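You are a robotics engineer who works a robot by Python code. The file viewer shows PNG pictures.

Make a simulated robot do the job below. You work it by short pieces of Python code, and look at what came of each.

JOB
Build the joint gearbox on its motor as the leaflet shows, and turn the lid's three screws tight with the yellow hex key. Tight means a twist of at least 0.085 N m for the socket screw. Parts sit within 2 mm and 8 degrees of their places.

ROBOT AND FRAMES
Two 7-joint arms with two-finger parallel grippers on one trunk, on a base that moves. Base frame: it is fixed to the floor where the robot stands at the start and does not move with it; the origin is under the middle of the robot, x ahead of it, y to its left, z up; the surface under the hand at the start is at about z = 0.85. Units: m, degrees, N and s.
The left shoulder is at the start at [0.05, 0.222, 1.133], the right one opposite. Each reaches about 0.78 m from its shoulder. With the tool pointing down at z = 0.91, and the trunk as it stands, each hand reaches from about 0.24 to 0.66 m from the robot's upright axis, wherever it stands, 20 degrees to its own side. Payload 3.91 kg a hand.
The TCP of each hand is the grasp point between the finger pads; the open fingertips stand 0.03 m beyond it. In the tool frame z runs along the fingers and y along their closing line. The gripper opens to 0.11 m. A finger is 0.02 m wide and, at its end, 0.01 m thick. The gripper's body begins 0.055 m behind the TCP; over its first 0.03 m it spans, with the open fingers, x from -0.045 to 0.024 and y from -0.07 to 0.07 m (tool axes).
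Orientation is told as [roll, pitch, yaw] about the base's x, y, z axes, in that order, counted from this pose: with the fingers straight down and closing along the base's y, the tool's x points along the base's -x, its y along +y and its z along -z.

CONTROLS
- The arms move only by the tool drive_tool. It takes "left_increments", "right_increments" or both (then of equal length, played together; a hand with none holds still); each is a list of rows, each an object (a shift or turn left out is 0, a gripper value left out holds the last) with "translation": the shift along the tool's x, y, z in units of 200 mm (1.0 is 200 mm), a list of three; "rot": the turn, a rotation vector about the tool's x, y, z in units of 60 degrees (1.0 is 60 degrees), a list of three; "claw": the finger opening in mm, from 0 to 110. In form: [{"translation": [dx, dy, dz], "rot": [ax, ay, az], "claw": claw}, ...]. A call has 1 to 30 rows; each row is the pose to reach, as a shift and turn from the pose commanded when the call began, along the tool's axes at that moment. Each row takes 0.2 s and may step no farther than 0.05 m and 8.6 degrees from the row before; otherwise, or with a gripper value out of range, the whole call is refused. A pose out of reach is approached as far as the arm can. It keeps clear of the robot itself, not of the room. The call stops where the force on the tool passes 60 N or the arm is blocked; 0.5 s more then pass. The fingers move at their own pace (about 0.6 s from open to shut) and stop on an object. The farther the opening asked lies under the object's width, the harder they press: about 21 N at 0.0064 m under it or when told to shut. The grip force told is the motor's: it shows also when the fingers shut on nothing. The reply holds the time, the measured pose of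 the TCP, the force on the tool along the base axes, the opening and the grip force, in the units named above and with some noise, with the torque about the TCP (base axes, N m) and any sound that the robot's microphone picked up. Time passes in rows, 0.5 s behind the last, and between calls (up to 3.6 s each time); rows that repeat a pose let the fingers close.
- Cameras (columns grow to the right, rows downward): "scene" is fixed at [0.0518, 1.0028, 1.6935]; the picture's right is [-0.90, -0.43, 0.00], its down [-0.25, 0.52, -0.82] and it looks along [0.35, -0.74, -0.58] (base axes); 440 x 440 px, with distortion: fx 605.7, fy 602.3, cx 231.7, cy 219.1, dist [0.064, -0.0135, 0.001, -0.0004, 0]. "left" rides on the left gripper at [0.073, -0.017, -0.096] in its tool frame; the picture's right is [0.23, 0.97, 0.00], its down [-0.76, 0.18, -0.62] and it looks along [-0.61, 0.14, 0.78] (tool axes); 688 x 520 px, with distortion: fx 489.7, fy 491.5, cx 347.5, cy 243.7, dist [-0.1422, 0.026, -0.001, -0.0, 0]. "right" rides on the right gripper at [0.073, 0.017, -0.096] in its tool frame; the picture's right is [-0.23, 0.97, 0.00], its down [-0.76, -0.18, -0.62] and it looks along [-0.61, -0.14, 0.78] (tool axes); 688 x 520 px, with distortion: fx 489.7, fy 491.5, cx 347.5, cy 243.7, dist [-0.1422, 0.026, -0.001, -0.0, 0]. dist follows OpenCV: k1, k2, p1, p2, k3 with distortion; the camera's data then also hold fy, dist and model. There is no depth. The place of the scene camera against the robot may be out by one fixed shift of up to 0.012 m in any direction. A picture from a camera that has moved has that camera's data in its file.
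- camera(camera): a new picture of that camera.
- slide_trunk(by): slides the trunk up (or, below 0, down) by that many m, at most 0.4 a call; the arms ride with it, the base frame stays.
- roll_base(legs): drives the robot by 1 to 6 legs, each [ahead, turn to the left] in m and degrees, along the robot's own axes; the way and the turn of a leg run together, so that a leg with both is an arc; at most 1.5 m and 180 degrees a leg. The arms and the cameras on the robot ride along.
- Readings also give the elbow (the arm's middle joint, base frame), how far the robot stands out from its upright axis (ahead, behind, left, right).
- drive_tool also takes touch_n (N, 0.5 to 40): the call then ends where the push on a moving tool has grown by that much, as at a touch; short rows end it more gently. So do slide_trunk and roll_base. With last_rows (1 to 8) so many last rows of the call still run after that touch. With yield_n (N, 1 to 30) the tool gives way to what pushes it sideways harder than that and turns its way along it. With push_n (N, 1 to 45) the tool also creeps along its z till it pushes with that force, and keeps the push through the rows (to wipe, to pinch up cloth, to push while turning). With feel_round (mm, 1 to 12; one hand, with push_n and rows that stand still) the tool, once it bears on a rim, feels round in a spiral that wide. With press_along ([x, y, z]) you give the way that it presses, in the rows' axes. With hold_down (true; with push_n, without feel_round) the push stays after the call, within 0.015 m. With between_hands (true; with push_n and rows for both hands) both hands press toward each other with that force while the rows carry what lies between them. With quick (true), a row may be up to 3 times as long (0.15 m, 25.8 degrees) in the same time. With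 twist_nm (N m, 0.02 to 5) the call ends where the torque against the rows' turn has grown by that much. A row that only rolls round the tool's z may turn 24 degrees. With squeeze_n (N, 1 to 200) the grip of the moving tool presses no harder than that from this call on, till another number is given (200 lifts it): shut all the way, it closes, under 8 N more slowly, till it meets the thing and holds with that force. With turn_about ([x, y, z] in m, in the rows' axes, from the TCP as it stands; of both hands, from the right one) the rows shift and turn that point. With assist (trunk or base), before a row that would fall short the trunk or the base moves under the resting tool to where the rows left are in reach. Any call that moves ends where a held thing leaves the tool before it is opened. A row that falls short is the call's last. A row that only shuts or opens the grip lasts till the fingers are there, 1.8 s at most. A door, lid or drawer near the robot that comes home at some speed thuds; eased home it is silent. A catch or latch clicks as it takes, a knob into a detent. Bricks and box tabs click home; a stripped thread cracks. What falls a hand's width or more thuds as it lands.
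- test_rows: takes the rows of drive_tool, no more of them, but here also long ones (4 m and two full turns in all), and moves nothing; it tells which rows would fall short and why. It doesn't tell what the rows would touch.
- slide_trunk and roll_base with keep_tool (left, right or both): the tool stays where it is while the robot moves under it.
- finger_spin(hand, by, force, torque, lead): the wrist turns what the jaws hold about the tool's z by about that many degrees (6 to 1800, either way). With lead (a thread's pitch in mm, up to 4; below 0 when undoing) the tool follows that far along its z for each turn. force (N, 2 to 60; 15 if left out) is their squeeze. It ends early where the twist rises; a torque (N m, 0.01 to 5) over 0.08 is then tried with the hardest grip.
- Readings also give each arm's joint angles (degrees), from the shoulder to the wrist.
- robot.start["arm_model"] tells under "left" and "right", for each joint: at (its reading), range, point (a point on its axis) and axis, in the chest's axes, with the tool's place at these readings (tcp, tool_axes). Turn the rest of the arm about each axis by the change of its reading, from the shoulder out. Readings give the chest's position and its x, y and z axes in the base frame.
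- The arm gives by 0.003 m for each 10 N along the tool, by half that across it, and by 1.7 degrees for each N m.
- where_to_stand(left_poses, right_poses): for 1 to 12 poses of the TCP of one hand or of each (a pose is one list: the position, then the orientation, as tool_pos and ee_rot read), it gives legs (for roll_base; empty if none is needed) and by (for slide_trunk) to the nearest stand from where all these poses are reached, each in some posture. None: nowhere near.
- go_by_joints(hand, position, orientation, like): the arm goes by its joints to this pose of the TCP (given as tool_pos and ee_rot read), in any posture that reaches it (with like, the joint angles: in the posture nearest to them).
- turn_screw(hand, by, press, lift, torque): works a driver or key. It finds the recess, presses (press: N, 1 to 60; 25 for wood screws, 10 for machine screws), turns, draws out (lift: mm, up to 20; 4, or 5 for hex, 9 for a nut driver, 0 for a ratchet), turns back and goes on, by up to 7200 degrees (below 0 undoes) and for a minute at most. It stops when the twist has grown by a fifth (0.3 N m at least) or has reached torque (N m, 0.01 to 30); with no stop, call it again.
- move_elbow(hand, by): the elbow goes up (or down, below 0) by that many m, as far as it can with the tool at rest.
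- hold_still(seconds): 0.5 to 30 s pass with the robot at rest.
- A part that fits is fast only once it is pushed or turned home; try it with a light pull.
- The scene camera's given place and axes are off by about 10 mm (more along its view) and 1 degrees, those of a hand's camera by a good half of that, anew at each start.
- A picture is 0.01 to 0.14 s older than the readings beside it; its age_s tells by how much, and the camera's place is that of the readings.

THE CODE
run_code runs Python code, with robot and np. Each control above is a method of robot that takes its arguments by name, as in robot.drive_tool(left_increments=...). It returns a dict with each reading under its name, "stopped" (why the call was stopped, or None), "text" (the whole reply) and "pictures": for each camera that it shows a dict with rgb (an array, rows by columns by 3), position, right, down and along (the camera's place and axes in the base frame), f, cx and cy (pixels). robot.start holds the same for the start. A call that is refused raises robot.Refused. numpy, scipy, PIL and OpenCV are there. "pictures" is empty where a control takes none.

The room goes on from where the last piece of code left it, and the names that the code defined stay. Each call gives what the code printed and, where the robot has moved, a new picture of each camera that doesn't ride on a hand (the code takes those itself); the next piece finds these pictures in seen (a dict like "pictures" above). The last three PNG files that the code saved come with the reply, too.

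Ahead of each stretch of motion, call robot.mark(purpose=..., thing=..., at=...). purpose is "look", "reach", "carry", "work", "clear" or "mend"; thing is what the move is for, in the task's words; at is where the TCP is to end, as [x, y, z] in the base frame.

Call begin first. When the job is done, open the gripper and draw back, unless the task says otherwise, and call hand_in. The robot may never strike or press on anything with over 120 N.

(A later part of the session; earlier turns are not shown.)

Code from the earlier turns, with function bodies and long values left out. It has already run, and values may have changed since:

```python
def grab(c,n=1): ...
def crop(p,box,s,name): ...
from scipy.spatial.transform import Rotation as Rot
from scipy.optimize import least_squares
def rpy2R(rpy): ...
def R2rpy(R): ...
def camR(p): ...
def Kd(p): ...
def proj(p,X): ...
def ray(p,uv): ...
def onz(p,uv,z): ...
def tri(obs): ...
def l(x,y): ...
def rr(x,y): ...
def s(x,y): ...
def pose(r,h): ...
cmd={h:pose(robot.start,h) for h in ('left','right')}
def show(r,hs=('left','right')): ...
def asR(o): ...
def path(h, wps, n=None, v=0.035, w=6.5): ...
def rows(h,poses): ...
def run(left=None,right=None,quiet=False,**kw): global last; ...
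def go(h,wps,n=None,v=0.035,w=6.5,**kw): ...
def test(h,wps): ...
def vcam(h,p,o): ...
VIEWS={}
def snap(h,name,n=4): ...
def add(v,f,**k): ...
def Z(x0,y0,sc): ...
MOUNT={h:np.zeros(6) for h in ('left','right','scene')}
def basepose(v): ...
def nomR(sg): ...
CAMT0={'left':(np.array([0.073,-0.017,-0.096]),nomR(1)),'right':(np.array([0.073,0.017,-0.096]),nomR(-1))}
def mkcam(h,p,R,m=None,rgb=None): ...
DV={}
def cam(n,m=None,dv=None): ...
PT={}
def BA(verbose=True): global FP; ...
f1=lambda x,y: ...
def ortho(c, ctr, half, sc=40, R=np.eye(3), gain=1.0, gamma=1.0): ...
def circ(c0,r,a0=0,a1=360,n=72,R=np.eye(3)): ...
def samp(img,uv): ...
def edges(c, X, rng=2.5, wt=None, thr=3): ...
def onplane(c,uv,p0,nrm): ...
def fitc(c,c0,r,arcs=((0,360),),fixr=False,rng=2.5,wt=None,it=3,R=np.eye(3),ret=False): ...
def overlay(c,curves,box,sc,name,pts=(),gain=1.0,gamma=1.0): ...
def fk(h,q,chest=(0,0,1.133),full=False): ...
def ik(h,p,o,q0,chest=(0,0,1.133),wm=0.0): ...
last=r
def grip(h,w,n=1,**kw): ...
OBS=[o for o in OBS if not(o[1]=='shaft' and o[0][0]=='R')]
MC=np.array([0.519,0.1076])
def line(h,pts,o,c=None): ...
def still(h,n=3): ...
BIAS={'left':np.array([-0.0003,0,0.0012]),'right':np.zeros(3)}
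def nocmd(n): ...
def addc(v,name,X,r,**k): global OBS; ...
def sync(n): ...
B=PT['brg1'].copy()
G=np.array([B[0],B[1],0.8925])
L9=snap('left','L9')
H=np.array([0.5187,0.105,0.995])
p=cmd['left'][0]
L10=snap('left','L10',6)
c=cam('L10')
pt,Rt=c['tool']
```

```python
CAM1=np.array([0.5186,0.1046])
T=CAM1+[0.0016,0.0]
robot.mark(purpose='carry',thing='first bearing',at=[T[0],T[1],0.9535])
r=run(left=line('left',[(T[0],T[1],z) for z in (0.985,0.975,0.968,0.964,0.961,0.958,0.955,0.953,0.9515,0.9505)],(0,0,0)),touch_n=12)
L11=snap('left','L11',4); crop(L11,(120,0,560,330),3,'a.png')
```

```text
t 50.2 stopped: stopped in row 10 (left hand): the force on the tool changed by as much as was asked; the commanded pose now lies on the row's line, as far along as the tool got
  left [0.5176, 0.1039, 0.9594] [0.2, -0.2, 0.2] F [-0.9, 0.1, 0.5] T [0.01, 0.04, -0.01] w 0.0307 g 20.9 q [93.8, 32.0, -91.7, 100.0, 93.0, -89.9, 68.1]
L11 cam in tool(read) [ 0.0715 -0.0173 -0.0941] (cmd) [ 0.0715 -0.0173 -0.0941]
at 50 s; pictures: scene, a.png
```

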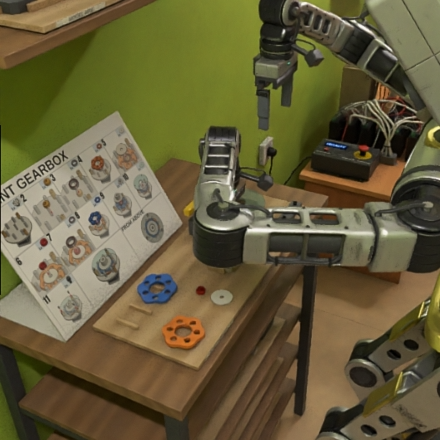

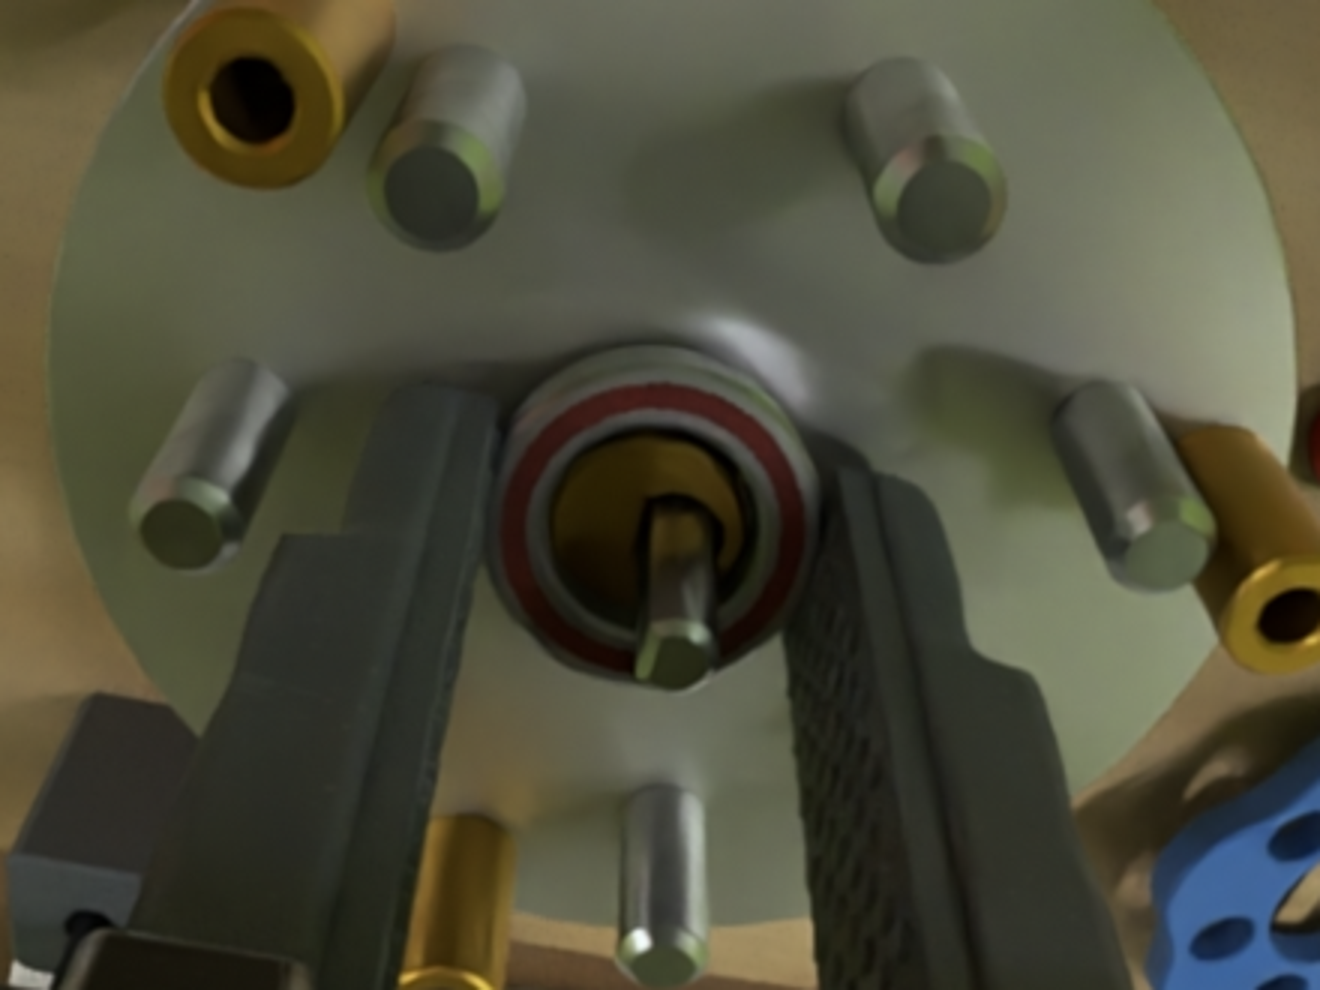

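```python
nocmd('L11')
add('L11',Z(120,0,3),p5=(181,531),p4=(431,194),pinN=(943,211),p2=(1166,553),stA=(1290,614),stB=(253,100),p0=(662,964),b4=(1222,938))
BA(False); print(DV['L11']*1e3)
c=cam('L11'); pt,Rt=c['tool']; print(pt,R2rpy(Rt))
def fit3(c,c0,r,arcs=((0,360),),R=np.eye(3),wt=None,rng=4,it=4,fixz=False):
    # circle of known radius, free centre and tilt
    c0=np.array(c0,float)
    for k in range(it):
        E=np.vstack([edges(c,circ(c0,r,a,b,max(5,int(abs(b-a)/3)),R),rng if k==0 else 1.5,wt) for a,b in arcs])
        def f(x):
            Rr=Rot.from_rotvec([x[3],x[4],0]).as_matrix()@R; cc=c0+x[:3]/1e3
            return np.r_[(np.linalg.norm(onplane(c,E,cc,Rr[:,2])-cc,axis=1)-r)*1e3,x[2]*(100 if fixz else 0)]
        so=least_squares(f,np.zeros(5),loss='soft_l1',f_scale=0.08,x_scale=[1,1,1,.02,.02])
        R=Rot.from_rotvec([so.x[3],so.x[4],0]).as_matrix()@R; c0=c0+so.x[:3]/1e3
    return c0,R,float(np.sqrt(np.mean(so.fun**2)))
Rb=Rot.from_rotvec([0,np.radians(-12),0]).as_matrix()
cb,Rb,e=fit3(c,pt+Rt@[0.0021,0,0.0237],0.01406,[(35,335)],Rb,wt=(1,-1,0)); print(cb,Rb[:,2],e,Rt.T@(cb-pt))
overlay(c,[circ(cb,0.01406,R=Rb),circ([*CAM1,0.9300],0.009),circ([*CAM1,0.929],0.0098)],(270,100,410,240),8,'a.png',gamma=0.6)
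```

```text
[-0.2457  0.8927  0.4584 -0.175  -0.5912  0.8139]
[0.5179 0.1046 0.9588] [ 0.1723 -0.2211  0.2096]
[0.5156 0.1047 0.9359] [-0.2229  0.0101  0.9748] 0.11165508114318388 [0.0024 0.     0.0229]
at 50 s; pictures: a.png
```

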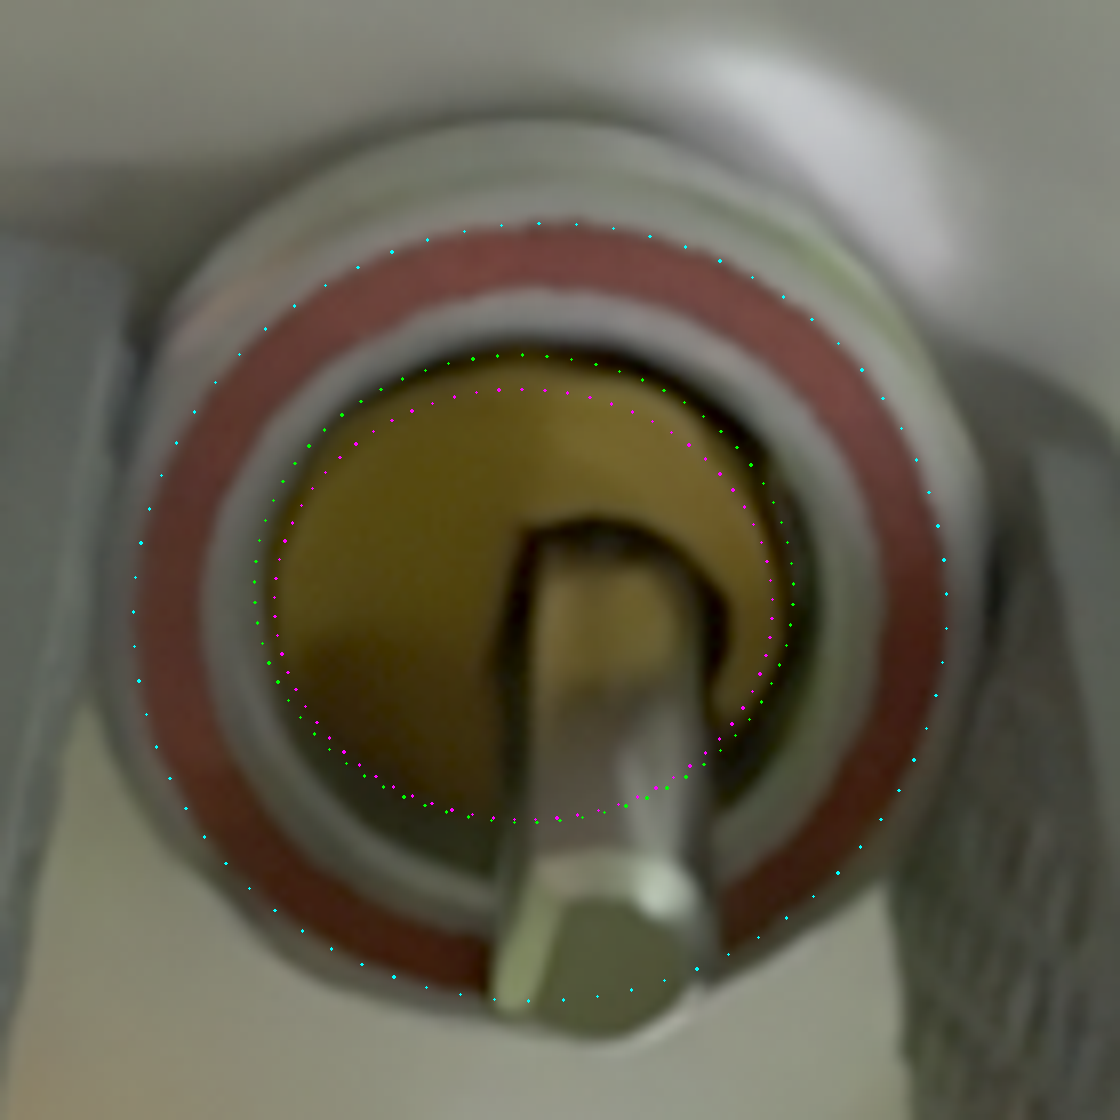

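```python
cmd['left']=(pt.copy(),Rt.copy())
robot.mark(purpose='mend',thing='first bearing',at=(pt+[0.0018,0,-0.001]).tolist())
r=run(left=[(pt+[0.001,0,0],Rt,None),(pt+[0.0018,0,0],Rt,None),(pt+[0.0018,0,-0.001],Rt,None),(pt+[0.0018,0,-0.001],Rt,38)])
L12=snap('left','L12',4); crop(L12,(200,60,480,280),4.5,'a.png')
```

```text
t 51.5 stopped: None
  left [0.5179, 0.1051, 0.9589] [0.2, -0.2, 0.2] F [0.0, 0.1, 0.2] T [-0.01, -0.01, 0.01] w 0.0375 g 0.0 q [93.8, 31.7, -91.7, 99.6, 93.0, -89.9, 67.9]
L12 cam in tool(read) [ 0.0713 -0.0176 -0.095 ] (cmd) [ 0.0731 -0.0172 -0.0961]
at 51 s; pictures: scene, a.png
```

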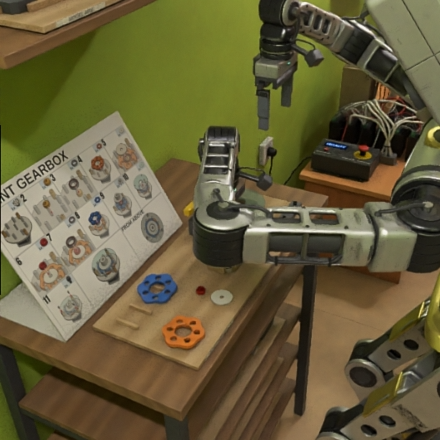

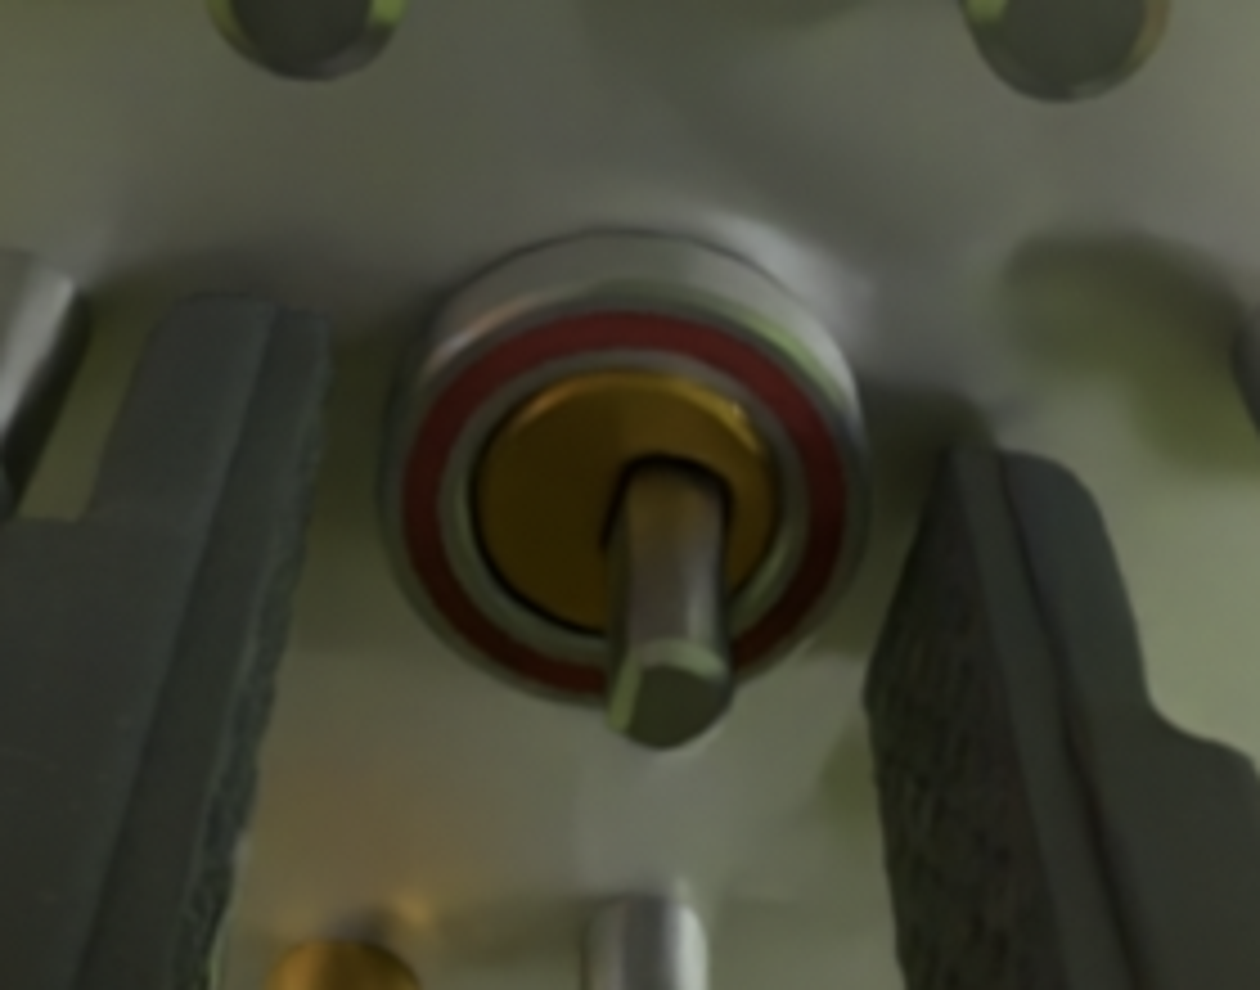

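```python
names=['p0','pinF','p2','pinN','p4','p5']; X=np.array([PT[n] for n in names]); Y=np.array([PT[n] for n in ('stC','stA','stB')])
def pol(c,r,a): a=np.radians(np.array(a,float)); return np.c_[c[0]+r*np.cos(a),c[1]+r*np.sin(a)]
so=least_squares(lambda x:np.r_[(pol(x,x[2],x[3]+np.arange(6)*360/7)-X[:,:2]).ravel(),(pol(x,x[4],x[5]+np.arange(3)*120)-Y[:,:2]).ravel()]*1e3,[.519,.107,.043,11.4,.055,-14.4])
print(so.x,so.fun.round(2))
MC=so.x[:2].copy(); RP_,AP,RS,AS=so.x[2:]
PINS=np.c_[pol(MC,RP_,AP+np.arange(7)*360/7),[0.9463]*7]; STS=np.c_[pol(MC,RS,AS+np.arange(3)*120),[0.9469]*3]
def pnp(n,pairs,prior=(0.002,0.003),show_=True):
    v=VIEWS[n]; h=v['h']
    if 'bp' not in v: v['bp']=basepose(v)
    X=np.array([a for a,b in pairs]); U=np.array([b for a,b in pairs])
    so=least_squares(lambda d:np.r_[((proj(cam(n,dv=d),X)-U)/0.4).ravel(),d[:3]/prior[0],d[3:]/prior[1]],np.zeros(6),loss='soft_l1',x_scale=1e-3)
    DV[n]=so.x; c=cam(n)
    if show_: print(n,'pnp',c['tool'][0],R2rpy(c['tool'][1]).round(2),'res',(so.fun[:-6]*0.4).round(1),'rd-true',((v['rd'][0]-c['tool'][0])*1e3).round(1))
    return c
def autopairs(n,pins=(),sts=(),rng=3):
    c=cam(n); out=[]
    for i in pins:
        t=fitc(c,PINS[i],0.0036,fixr=False,rng=rng); out.append((PINS[i],proj(c,t[0])[0])); 
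    for i in sts:
        t=fitc(c,STS[i],0.0028,fixr=False,rng=rng); out.append((STS[i],proj(c,t[0])[0]))
    return out
nocmd('L12')
DV['L12']=np.zeros(6)
for n,pins,sts in (('L10',(0,2,5),(0,1)),('L11',(0,2,3,4,5),(1,2)),('L12',(0,2,3,4,5),(1,2))):
    for k in range(2): c=pnp(n,autopairs(n,pins,sts,4 if k==0 else 2),show_=k==1)
    print('   fk',fk('left',VIEWS[n]['q'],np.array([0.0785,0.001,1.133]))[0])
c=cam('L12'); print(fit3(c,[*CAM1,0.930],0.01406,[(35,335)],wt=(1,-1,0)))
ortho(cam('L2'),PT['oc'],0.05,12).save('a.png')
print([PT['o%d'%i] for i in range(6)])
```

```text
[  0.5188   0.1073   0.0429  11.4609   0.055  -14.4081] [ 0.28  0.12 -0.08 -0.01  0.03 -0.19 -0.   -0.06 -0.07 -0.03 -0.22  0.14  0.04  0.06  0.04 -0.03 -0.04  0.01]
L10 pnp [0.521  0.1047 0.995 ] [-0.15 -0.1  -0.16] res [ 0.  -0.3  0.1 -1.2  0.1 -0.  -0.   0.5 -0.2  0.6] rd-true [-0.9  0.6  2.4]
   fk [0.5209 0.1052 0.9963]
L11 pnp [0.518  0.1045 0.9584] [ 0.35 -0.25  0.25] res [ 0.1  0.2 -0.3 -0.6 -0.2  0.1  0.1 -0.   0.2 -0.2  0.3  0.5 -0.2 -0. ] rd-true [-0.4 -0.6  1. ]
   fk [0.5182 0.1052 0.9596]
L12 pnp [0.5195 0.1041 0.9583] [ 0.29 -0.16  0.28] res [-0.   0.   0.  -0.7 -0.1 -0.   0.1 -0.1  0.2 -0.1  0.1  0.8 -0.2  0.2] rd-true [-1.6  1.   0.6]
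   fk [0.5194 0.104  0.9597]
(array([0.5185, 0.1048, 0.9311]), array([[ 1.    ,  0.    , -0.0045],
       [-0.    ,  1.    , -0.0014],
       [ 0.0045,  0.0014,  1.    ]]), 0.10760398188359262)
[array([0.4638, 0.3286, 0.8768]), array([0.47  , 0.3536, 0.8765]), array([0.4946, 0.3608, 0.8767]), array([0.5128, 0.3426, 0.8771]), array([0.5068, 0.3179, 0.8766]), array([0.4823, 0.3109, 0.8765])]
at 51 s; pictures: a.png
```

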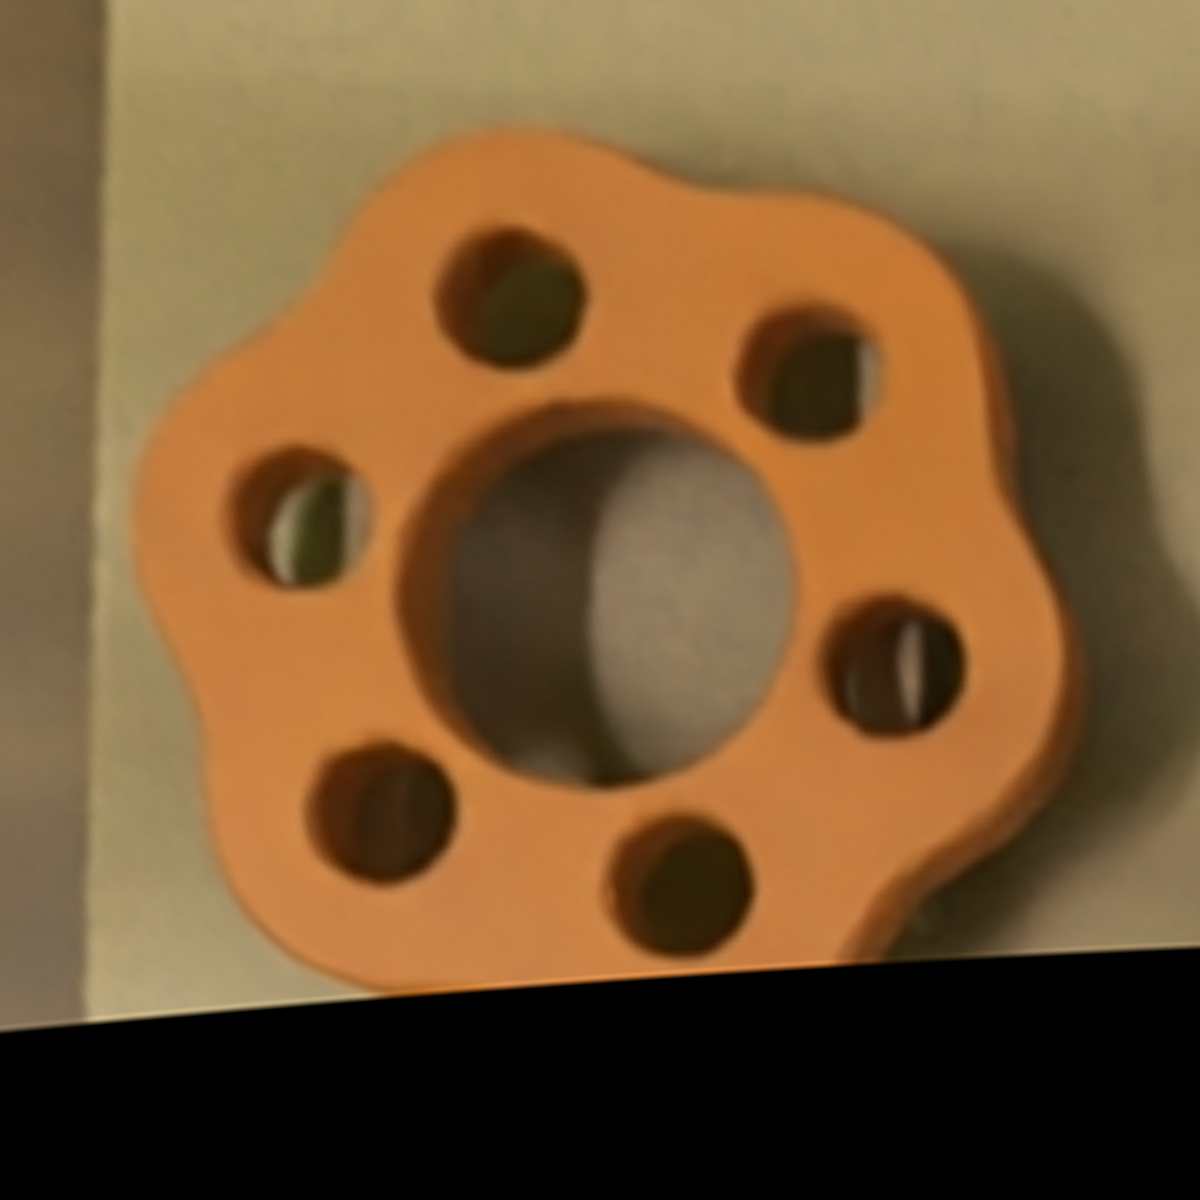

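```python
CH=np.array([0.0785,0.001,1.133])
for n in ['L3','L4','L5','L6','L7','L8','L9','L10','L11','L12']:
    v=VIEWS[n]; p,R=fk('left',v['q'],CH); t=cam(n)['tool']
    pc=v['position']-camR(v)@CAMT0['left'][1].T@CAMT0['left'][0]
    print(n,'fk',p,R2rpy(R).round(2),'| cal-fk',((t[0]-p)*1e3).round(1),'rd-fk',((v['rd'][0]-p)*1e3).round(1),'cam-fk',((pc-p)*1e3).round(1),'cmd-fk',((v['cmd'][0]-p)*1e3).round(1),'dR',np.degrees(Rot.from_matrix(t[1]@R.T).as_rotvec()).round(2))
def cyc(Rp=0.043,e=0.0025,rp=0.0047,N=7,n=360):
    t=np.linspace(0,2*np.pi,n,endpoint=False)
    x=Rp*np.cos(t)-e*np.cos(N*t); y=Rp*np.sin(t)-e*np.sin(N*t)
    dx=-Rp*np.sin(t)+e*N*np.sin(N*t); dy=Rp*np.cos(t)-e*N*np.cos(N*t); L=np.hypot(dx,dy)
    return np.c_[x-rp*dy/L,y+rp*dx/L,0*t]   # valley on +x
def Rz(a): return Rot.from_euler('z',a,degrees=True).as_matrix()
O=np.array([PT['o%d'%i] for i in range(6)]); OC=O.mean(0)
ang=np.degrees(np.arctan2(*(O-OC)[:,1::-1].T)); print(OC,np.linalg.norm(O-OC,axis=1),ang%60)
overlay(cam('L2'),[OC+cyc()@Rz(np.mean(ang%60)+30).T,circ(OC,0.016)],(440,0,620,150),7,'a.png')
c=cam('L11'); print([fitc(c,PINS[i]-[0,0,0.0015],0.0048,[(90,270)],rng=2,wt=(0,1,-1))[1] for i in (3,4)])
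```

```text
L3 fk [0.5289 0.2625 0.9922] [   0.2     0.   -109.22] | cal-fk [-0.7 -1.1 -2.2] rd-fk [-0.9 -0.9 -1.8] cam-fk [ 0.1 -0.7 -3.2] cmd-fk [-0.9 -0.5 -2.2] dR [ 0.02  0.   -0.  ]
L4 fk [0.5282 0.2606 0.8923] [   0.11   -0.   -107.18] | cal-fk [-0.8  0.1 -0.8] rd-fk [-1.1  0.2  0.3] cam-fk [-0.2  0.5 -1.6] cmd-fk [-1.1 -0.6 -1.1] dR [-0.    0.07  0.15]
L5 fk [0.5192 0.1047 1.015 ] [-0.11  0.01 -3.04] | cal-fk [-0.5 -0.5 -0.8] rd-fk [-0.5  0.2  0.7] cam-fk [-0.2 -0.8 -1.5] cmd-fk [-0.2 -0.2 -2. ] dR [-0.03  0.03 -0.08]
L6 fk [0.5182 0.105  0.9799] [-0.15 -0.28 -3.25] | cal-fk [-0.2  0.1 -0.7] rd-fk [-1.   1.   0.5] cam-fk [ 0.1 -0.5 -1.1] cmd-fk [-0.7  1.  -0.7] dR [ 0.07 -0.07  0.11]
L7 fk [0.5184 0.1046 0.9537] [-0.   -0.15 -3.69] | cal-fk [-0.1 -0.1 -0.6] rd-fk [-1.1 -0.6  0.7] cam-fk [ 1.2 -0.8 -0.6] cmd-fk [-0.8 -0.6 -0.5] dR [-0.03 -0.13  0.16]
L8 fk [0.46   0.2678 0.9266] [ 0.17  0.47 30.58] | cal-fk [-0.4 -1.   0.6] rd-fk [-0.7 -1.5  1. ] cam-fk [ 0.4 -0.9  1. ] cmd-fk [-0.4 -1.5 -0.2] dR [ 0.03 -0.01  0.04]
L9 fk [0.4645 0.2697 0.8909] [ 0.07 -0.15 30.02] | cal-fk [-1.1 -0.7  1.7] rd-fk [-0.7 -0.3  3.1] cam-fk [-0.8 -0.  -0.5] cmd-fk [-2.3 -1.5  1.6] dR [-0.08  0.11  0.02]
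L10 fk [0.5209 0.1052 0.9963] [-0.21  0.   -0.21] | cal-fk [ 0.1 -0.5 -1.3] rd-fk [-0.8  0.1  1.1] cam-fk [ 1.  -0.4 -1.4] cmd-fk [-2.2 -0.2 -1.3] dR [ 0.06 -0.1   0.06]
L11 fk [0.5182 0.1052 0.9596] [ 0.23 -0.15  0.15] | cal-fk [-0.2 -0.7 -1.2] rd-fk [-0.6 -1.3 -0.2] cam-fk [ 0.9 -1.8 -2.2] cmd-fk [-0.3 -1.3 -1.4] dR [ 0.12 -0.09  0.1 ]
L12 fk [0.5194 0.104  0.9597] [ 0.23 -0.16  0.05] | cal-fk [ 0.1  0.1 -1.4] rd-fk [-1.5  1.1 -0.8] cam-fk [ 0.1  0.4 -1.9] cmd-fk [-1.2  1.1 -2. ] dR [0.07 0.   0.22]
[0.4884 0.3357 0.8767] [0.0256 0.0256 0.0258 0.0253 0.0256 0.0256] [16.16   15.8347 15.9695 15.7358 15.8654 16.1396]
[np.float64(0.004857668757161974), np.float64(0.005007286670172029)]
at 51 s; pictures: a.png
```

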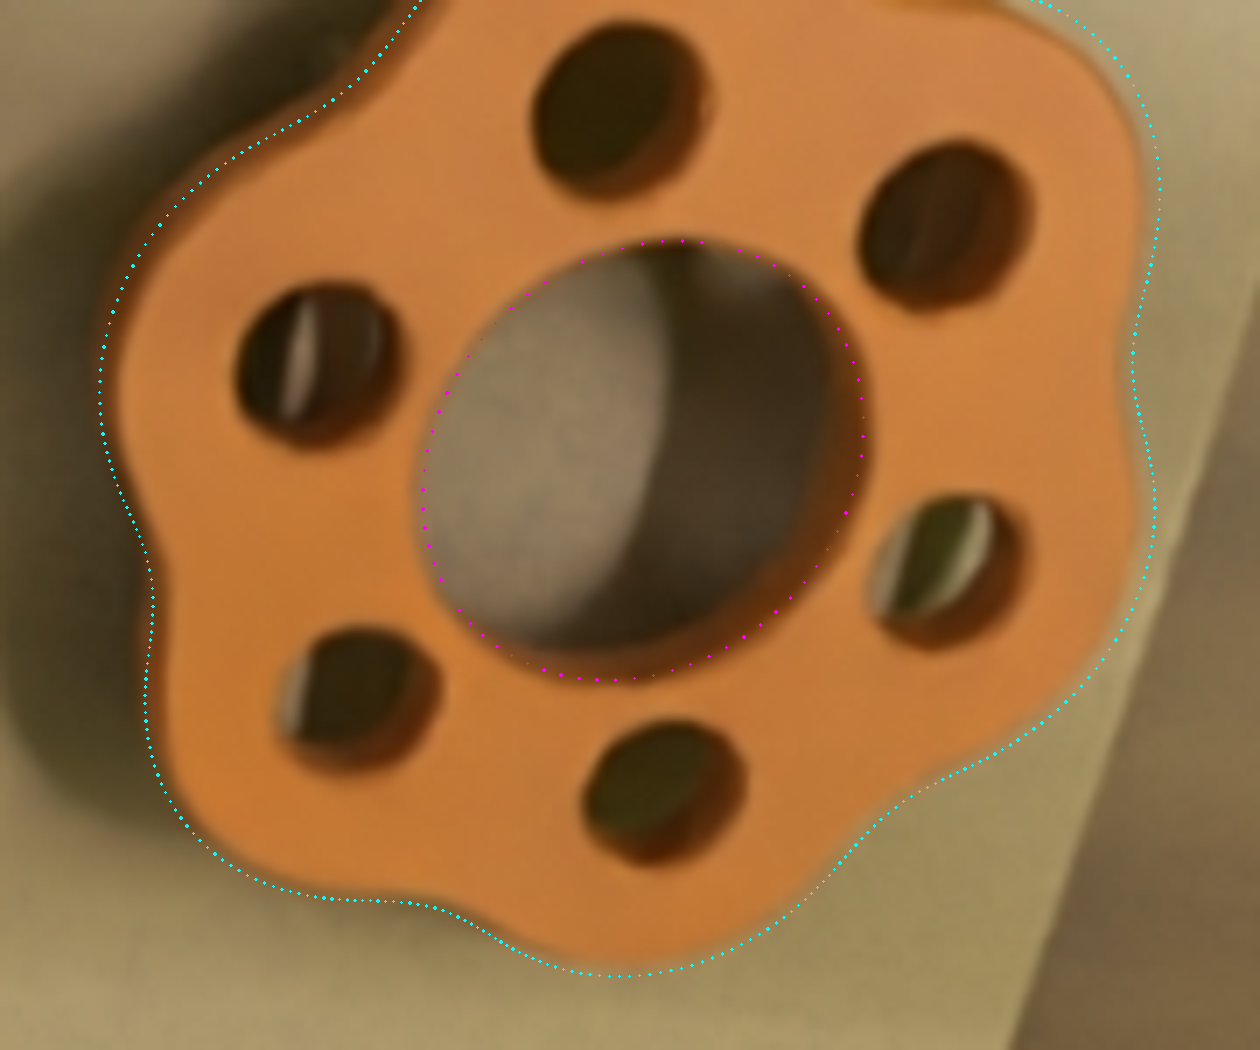

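```python
OFF={'left':dict(fk=np.array([-.35,-.35,-.7])/1e3,rd=np.array([.55,-.05,-1.2])/1e3,cam=np.array([-.7,.1,.6])/1e3),'right':dict(fk=np.zeros(3),rd=np.zeros(3),cam=np.zeros(3))}
def basepose(v):
    h=v['h']; Rc=camR(v)@CAMT0[h][1].T; pc=v['position']-Rc@CAMT0[h][0]; o=OFF[h]
    pf,Rf=fk(h,v['q'],CH if v.get('late',False) else np.array([0,0,1.133]))
    if h=='right': return (v['rd'][0]+o['rd']+pc+o['cam'])/2,Rot.from_matrix([v['rd'][1],Rc]).mean().as_matrix()
    return (pf+o['fk']+v['rd'][0]+o['rd']+pc+o['cam'])/3,Rot.from_matrix([v['rd'][1],Rf,Rc]).mean().as_matrix()
def snap(h,name,n=4):
    p=grab(h,n); p['h']=h; p['rd']=pose(last,h); p['cmd']=cmd[h]; p['w']=last[h+'_width']; p['q']=last[h+'_joint angles']; p['late']=True; VIEWS[name]=p
    p['bp']=basepose(p); print(name,'pose',p['bp'][0],R2rpy(p['bp'][1]).round(2),'minus cmd',((p['bp'][0]-cmd[h][0])*1e3).round(1))
    return p
sync('L12')
p=cmd['left'][0].copy()
G=np.array([OC[0],OC[1],0.903])
robot.mark(purpose='reach',thing='orange disc',at=(G+[0,0,0.04]).tolist())
r=go('left',[(p+[0,0,0.035],(0,0,0),38),((0.51,0.19,1.0),(0,0,5),60),(G+[0,-0.005,0.07],(0,0,15),86),(G+[0,0,0.04],(0,0,16),86)],v=0.035)
L13=snap('left','L13'); crop(L13,(100,0,600,330),3,'a.png')
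```

```text
sync [-0.2175 -0.4949  0.4933] [0.5195 0.1041 0.9583] [ 0.293  -0.1591  0.278 ]
t 54.1 stopped: None
  left [0.4884, 0.3355, 0.9423] [-0.1, 0.1, 15.9] F [-0.3, -0.1, 1.0] T [0.02, -0.01, -0.04] w 0.0855 g 0.0 q [88.4, 70.1, -89.3, 107.6, 89.4, -89.4, 53.3]
L13 pose [0.4887 0.3354 0.9393] [-0.14  0.13 15.83] minus cmd [ 0.3 -0.3 -3.7]
at 54 s; pictures: scene, a.png
```

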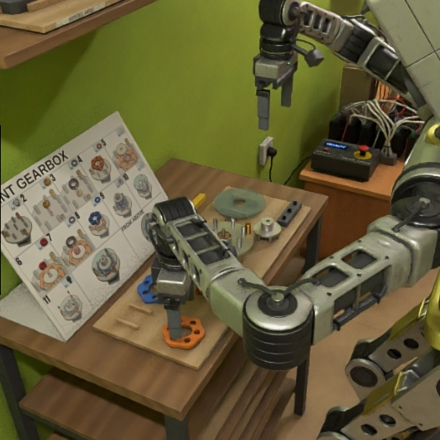

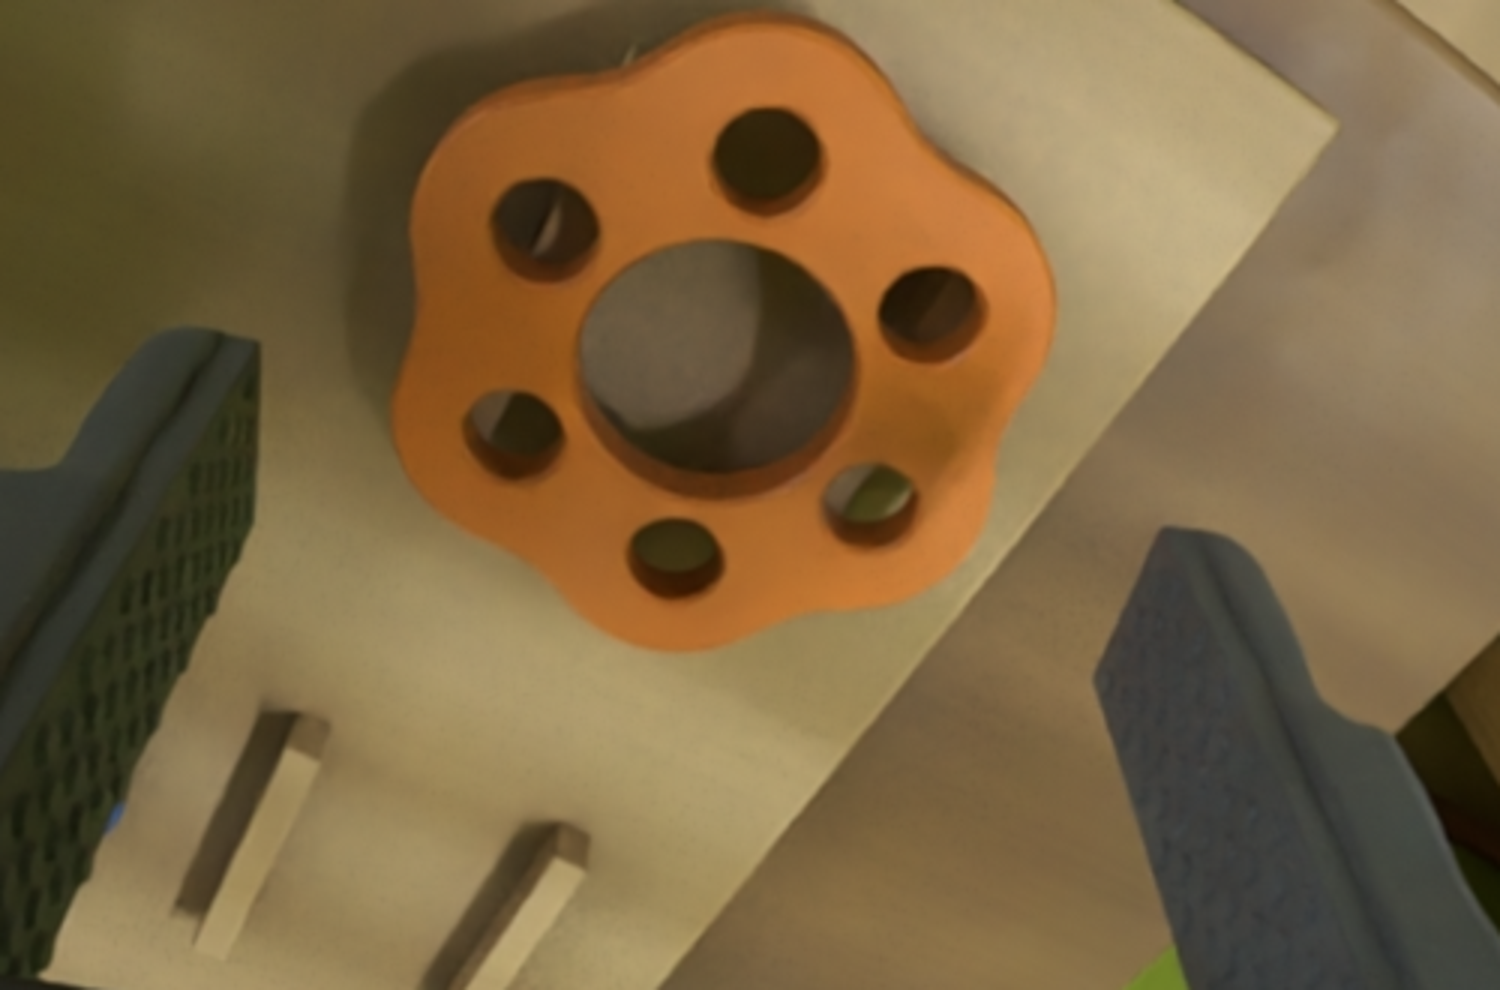

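```python
add('L13',Z(100,0,3),o0=(767,161),o1=(932,315),o2=(869,505),o3=(675,559),o4=(513,435),o5=(545,230),oc=(717,369),cornerN=(1338,127))
BA(False); sync('L13')
def fitmodel(c,curves,p0,R0_,free=(1,1,1,1,1,1),rngs=(3,1.5,1.2),wt=None,mask=None,prior=None):
    # curves: list of (n,3) arrays in the part frame; returns part pose
    p=np.array(p0,float); R=R0_.copy(); fr=np.array(free,bool)
    for rg_ in rngs:
        A=[];U=[];N=[]
        for C in curves:
            X=p+C@R.T; uv=proj(c,X); t=np.gradient(uv,axis=0); nr=np.c_[t[:,1],-t[:,0]]; nr/=np.linalg.norm(nr,axis=1,keepdims=True)
            d=np.arange(-rg_-.5,rg_+.51,0.1); S=samp(c['rgb'],uv[:,None]+d[None,:,None]*nr[:,None]); Gd=S[:,10:]-S[:,:-10]; dd=d[5:-5]
            g=np.linalg.norm(Gd,axis=2) if wt is None else np.abs(Gd@np.array(wt,float)); i=g.argmax(1)
            ok=(i>0)&(i<len(dd)-1)&(g.max(1)>4)&(uv[:,0]>3)&(uv[:,0]<684)&(uv[:,1]>3)&(uv[:,1]<516)
            if mask is not None: ok&=mask(uv)
            A.append(C[ok]);U.append((uv+dd[i,None]*nr)[ok]);N.append(nr[ok])
        A,U,N=map(np.vstack,(A,U,N))
        def ap(x):
            y=np.zeros(6); y[fr]=x; return p+y[:3]/1e3,Rot.from_rotvec(np.radians(y[3:])).as_matrix()@R
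        def f(x):
            pp,RR=ap(x); return ((proj(c,pp+A@RR.T)-U)*N).sum(1)
        so=least_squares(f,np.zeros(fr.sum()),loss='cauchy',f_scale=0.4); p,R=ap(so.x)
    return p,R,np.median(np.abs(so.fun)).round(2),len(A)
def discm(hole_ang,rp=0.0056,rh=0.0255,r1=0.006,rb=0.0163):  # valley on +x
    return [cyc(rp=rp,n=240),circ([0,0,0],rb,n=90)]+[circ([rh*np.cos(np.radians(a)),rh*np.sin(np.radians(a)),0],r1,n=40) for a in hole_ang+60*np.arange(6)]
def eul(R): return Rot.from_matrix(R).as_euler('xyz',degrees=True).round(2)
c=cam('L13'); OC=np.mean([PT['o%d'%i] for i in range(6)],0); print(OC)
for i in range(6): t=fitc(c,PT['o%d'%i],0.006); print(t[1:],np.linalg.norm(t[0]-OC))
print('bore',fitc(c,OC,0.0163))
for rp in (0.0054,0.0057,0.006):
    p,R,e,n=fitmodel(c,discm(30,rp),OC,Rz(46)); print(rp,p,eul(R),e,n)
for th in (0.007,0.008,0.009): print(th,fitc(c,OC-[0,0,th],0.0163,[(-30,70)],rng=3,fixr=True))
p,R,e,n=fitmodel(c,discm(30,0.0057),OC,Rz(46))
overlay(c,[p+C@R.T for C in discm(30,0.0057)]+[circ(p-[0,0,0.008],0.0163,-40,80)],(215,0,465,225),5.5,'a.png')
```

```text
sync [ 0.0449 -0.3791 -2.996 ] [0.4884 0.3354 0.94  ] [-0.1268  0.1315 15.8292]
[0.4886 0.3358 0.8763]
(np.float64(0.005866222906356818), 0.082, 89) 0.025254905152008206
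(np.float64(0.005968090032090295), 0.147, 85) 0.025400207613436965
(np.float64(0.005971889299666067), 0.155, 90) 0.02534757257527257
(np.float64(0.005985088118998312), 0.148, 90) 0.025398482063005323
(np.float64(0.00595686268573356), 0.147, 90) 0.025519224065883965
(np.float64(0.0059747038042335335), 0.087, 88) 0.025382717577060062
bore (array([0.4888, 0.3357, 0.8763]), np.float64(0.016377391926866127), 0.175, 87)
0.0054 [0.4892 0.3361 0.8751] [-0.2   0.23 45.8 ] 0.23 539
0.0057 [0.4888 0.3359 0.8762] [-0.08  0.22 45.86] 0.2 540
0.006 [0.4883 0.3356 0.8774] [ 0.1   0.22 45.94] 0.31 529
0.007 (array([0.4889, 0.336 , 0.8693]), 0.0163, 0.063, 25)
0.008 (array([0.4895, 0.3362, 0.8683]), 0.0163, 0.06, 25)
0.009 (array([0.4912, 0.3399, 0.8673]), 0.0163, 0.361, 14)
at 54 s; pictures: a.png
```

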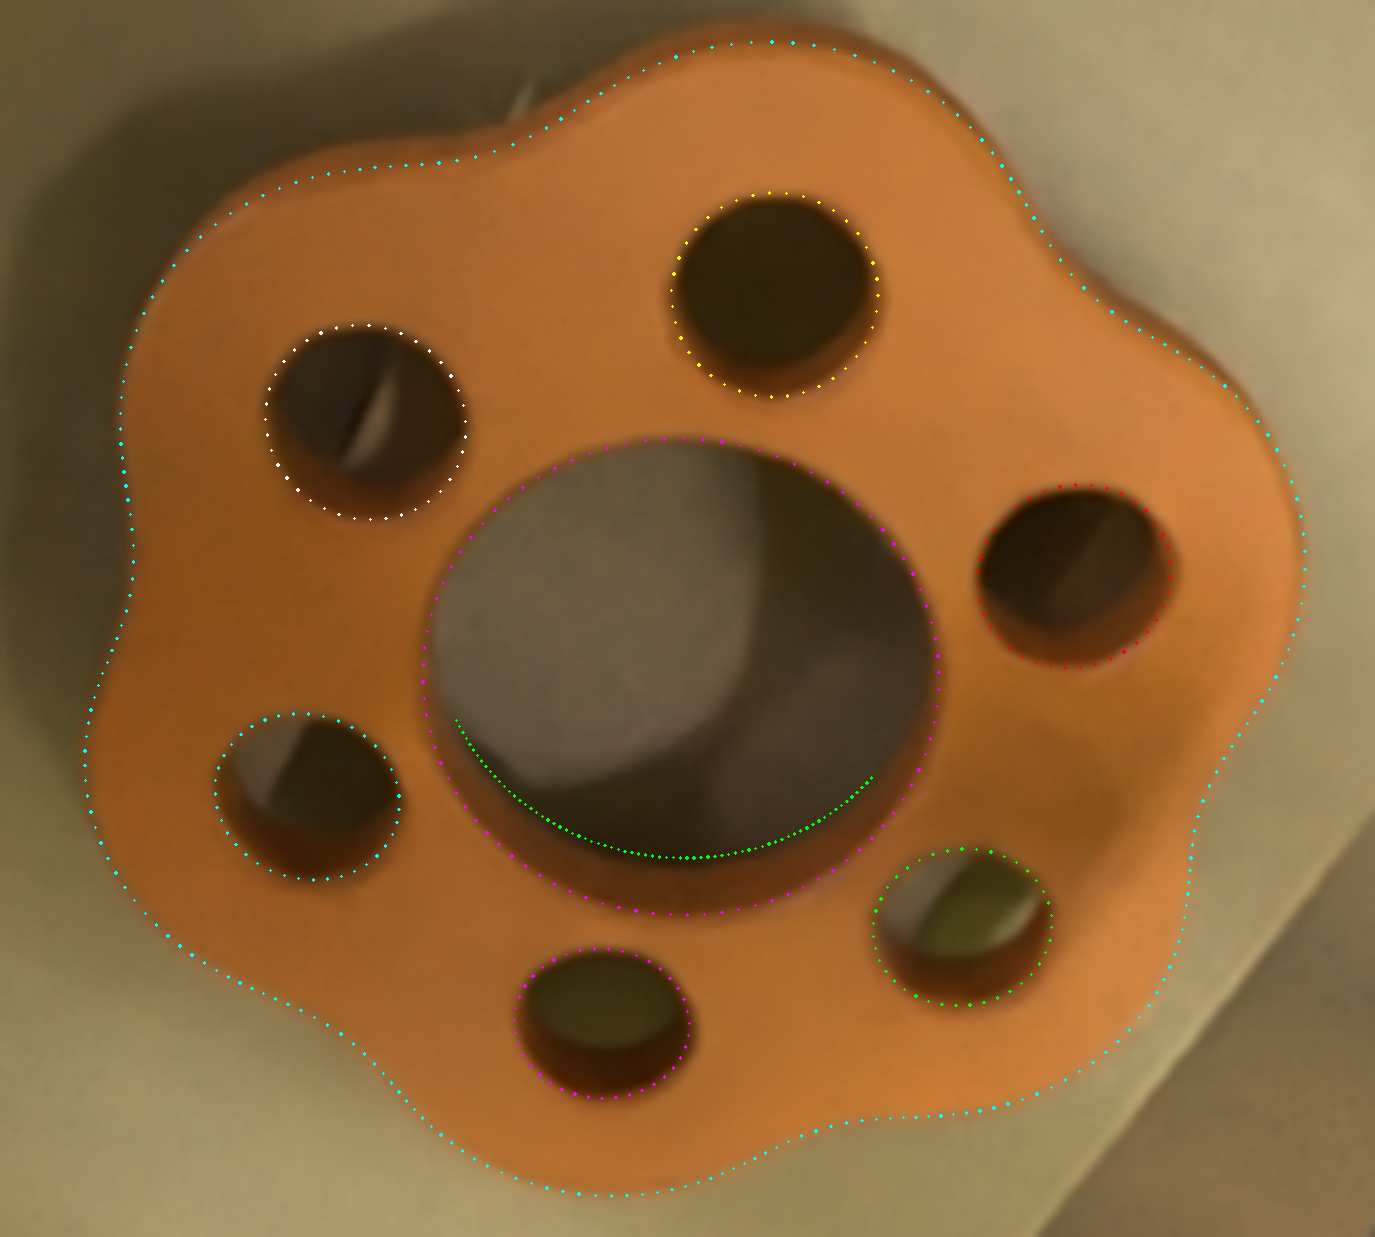

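```python
OP,OR_=p.copy(),R.copy()
G=np.array([OP[0],OP[1],0.9026])
robot.mark(purpose='reach',thing='orange disc',at=G.tolist())
r=go('left',[(G+[0,0,0.012],(0,0,15.9),84),(G,(0,0,15.9),82)],v=0.02)
L14=snap('left','L14'); c=cam('L14'); pt,Rt=c['tool']
p,R,e,n=fitmodel(c,discm(30,0.0057),OP,OR_,rngs=(5,2,1.2)); print(p,eul(R),e,n,'in tool',Rt.T@(p-pt),eul(R)[2]-R2rpy(Rt)[2])
overlay(c,[p+C@R.T for C in discm(30,0.0057)],(160,20,510,300),4,'a.png')
```

```text
t 55.2 stopped: None
  left [0.4901, 0.3369, 0.9041] [0.1, -0.3, 15.8] F [-0.4, 0.0, -0.3] T [-0.01, 0.0, -0.02] w 0.0827 g 0.0 q [84.0, 69.8, -91.0, 107.1, 85.8, -84.1, 53.3]
L14 pose [0.4898 0.3368 0.9019] [ 0.03 -0.31 15.77] minus cmd [ 1.   1.  -0.7]
[0.4893 0.3364 0.8748] [-0.05  0.03 45.86] 0.21 545 in tool [ 0.0007 -0.0003  0.0271] 30.086926864985593
at 55 s; pictures: scene, a.png
```

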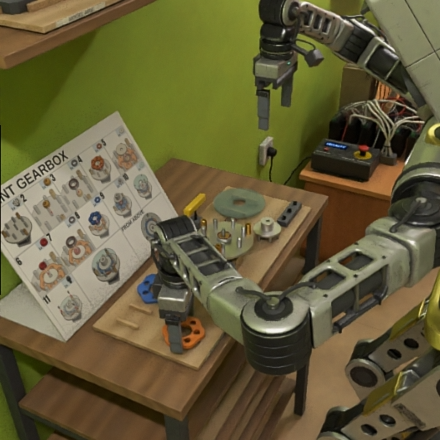

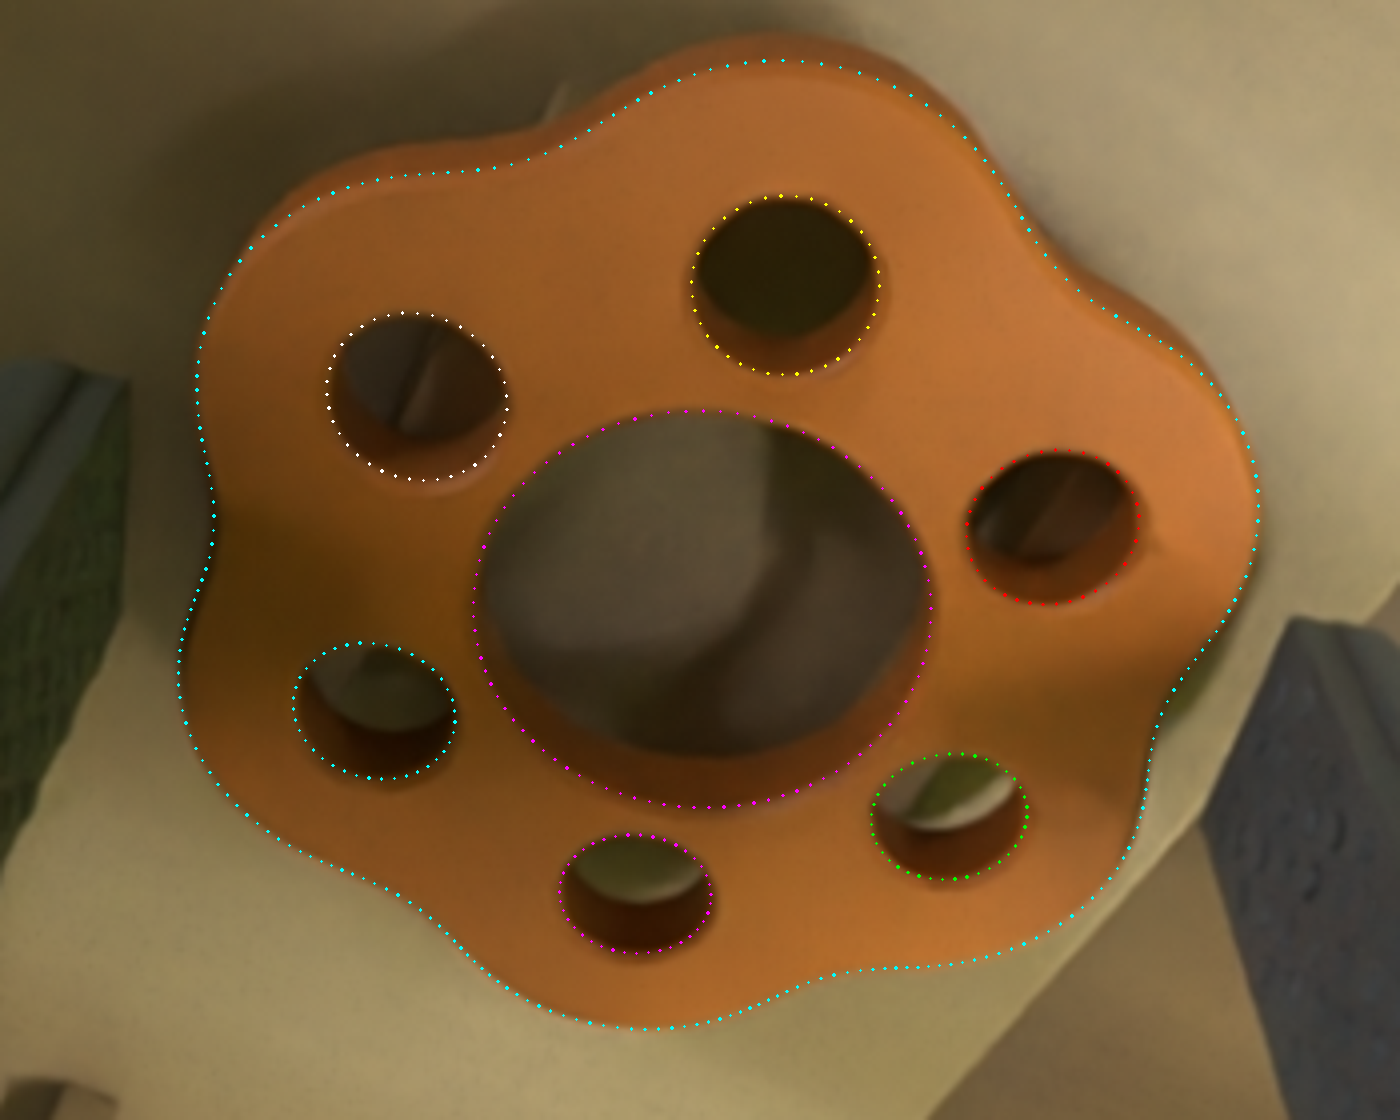

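```python
cmd['left']=(pt.copy(),Rt.copy())
g=pt+Rt@[0.0005,-0.0003,0.0009]
r=run(left=[(g,Rt,78),(g,Rt,78),(g,Rt,0)])
H=np.array([0.5186,0.1047,1.003])
robot.mark(purpose='carry',thing='orange disc',at=H.tolist())
r=go('left',[(g+[0,0,0.055],(0,0,14)),((0.50,0.24,1.003),(0,0,8)),(H,(0,0,-1.4))],v=0.03)
L15=snap('left','L15',6); crop(L15,(100,0,600,330),3,'a.png')
```

```text
t 56.3 stopped: None
  left [0.4902, 0.3356, 0.9039] [0.3, -0.3, 15.8] F [0.0, 0.7, 0.1] T [-0.05, -0.01, 0.0] w 0.0722 g 20.8 q [84.0, 69.5, -91.0, 107.1, 85.6, -84.3, 53.5]
t 59.3 stopped: None
  left [0.5199, 0.1041, 1.0052] [0.3, 0.4, -1.1] F [0.3, 0.5, -0.4] T [0.0, 0.01, 0.0] w 0.0722 g 20.9 q [96.2, 31.1, -86.0, 97.7, 96.5, -96.8, 65.9]
L15 pose [0.5201 0.1046 1.005 ] [ 0.28  0.4  -1.17] minus cmd [ 1.5 -0.1  2. ]
at 59 s; pictures: scene, a.png
```

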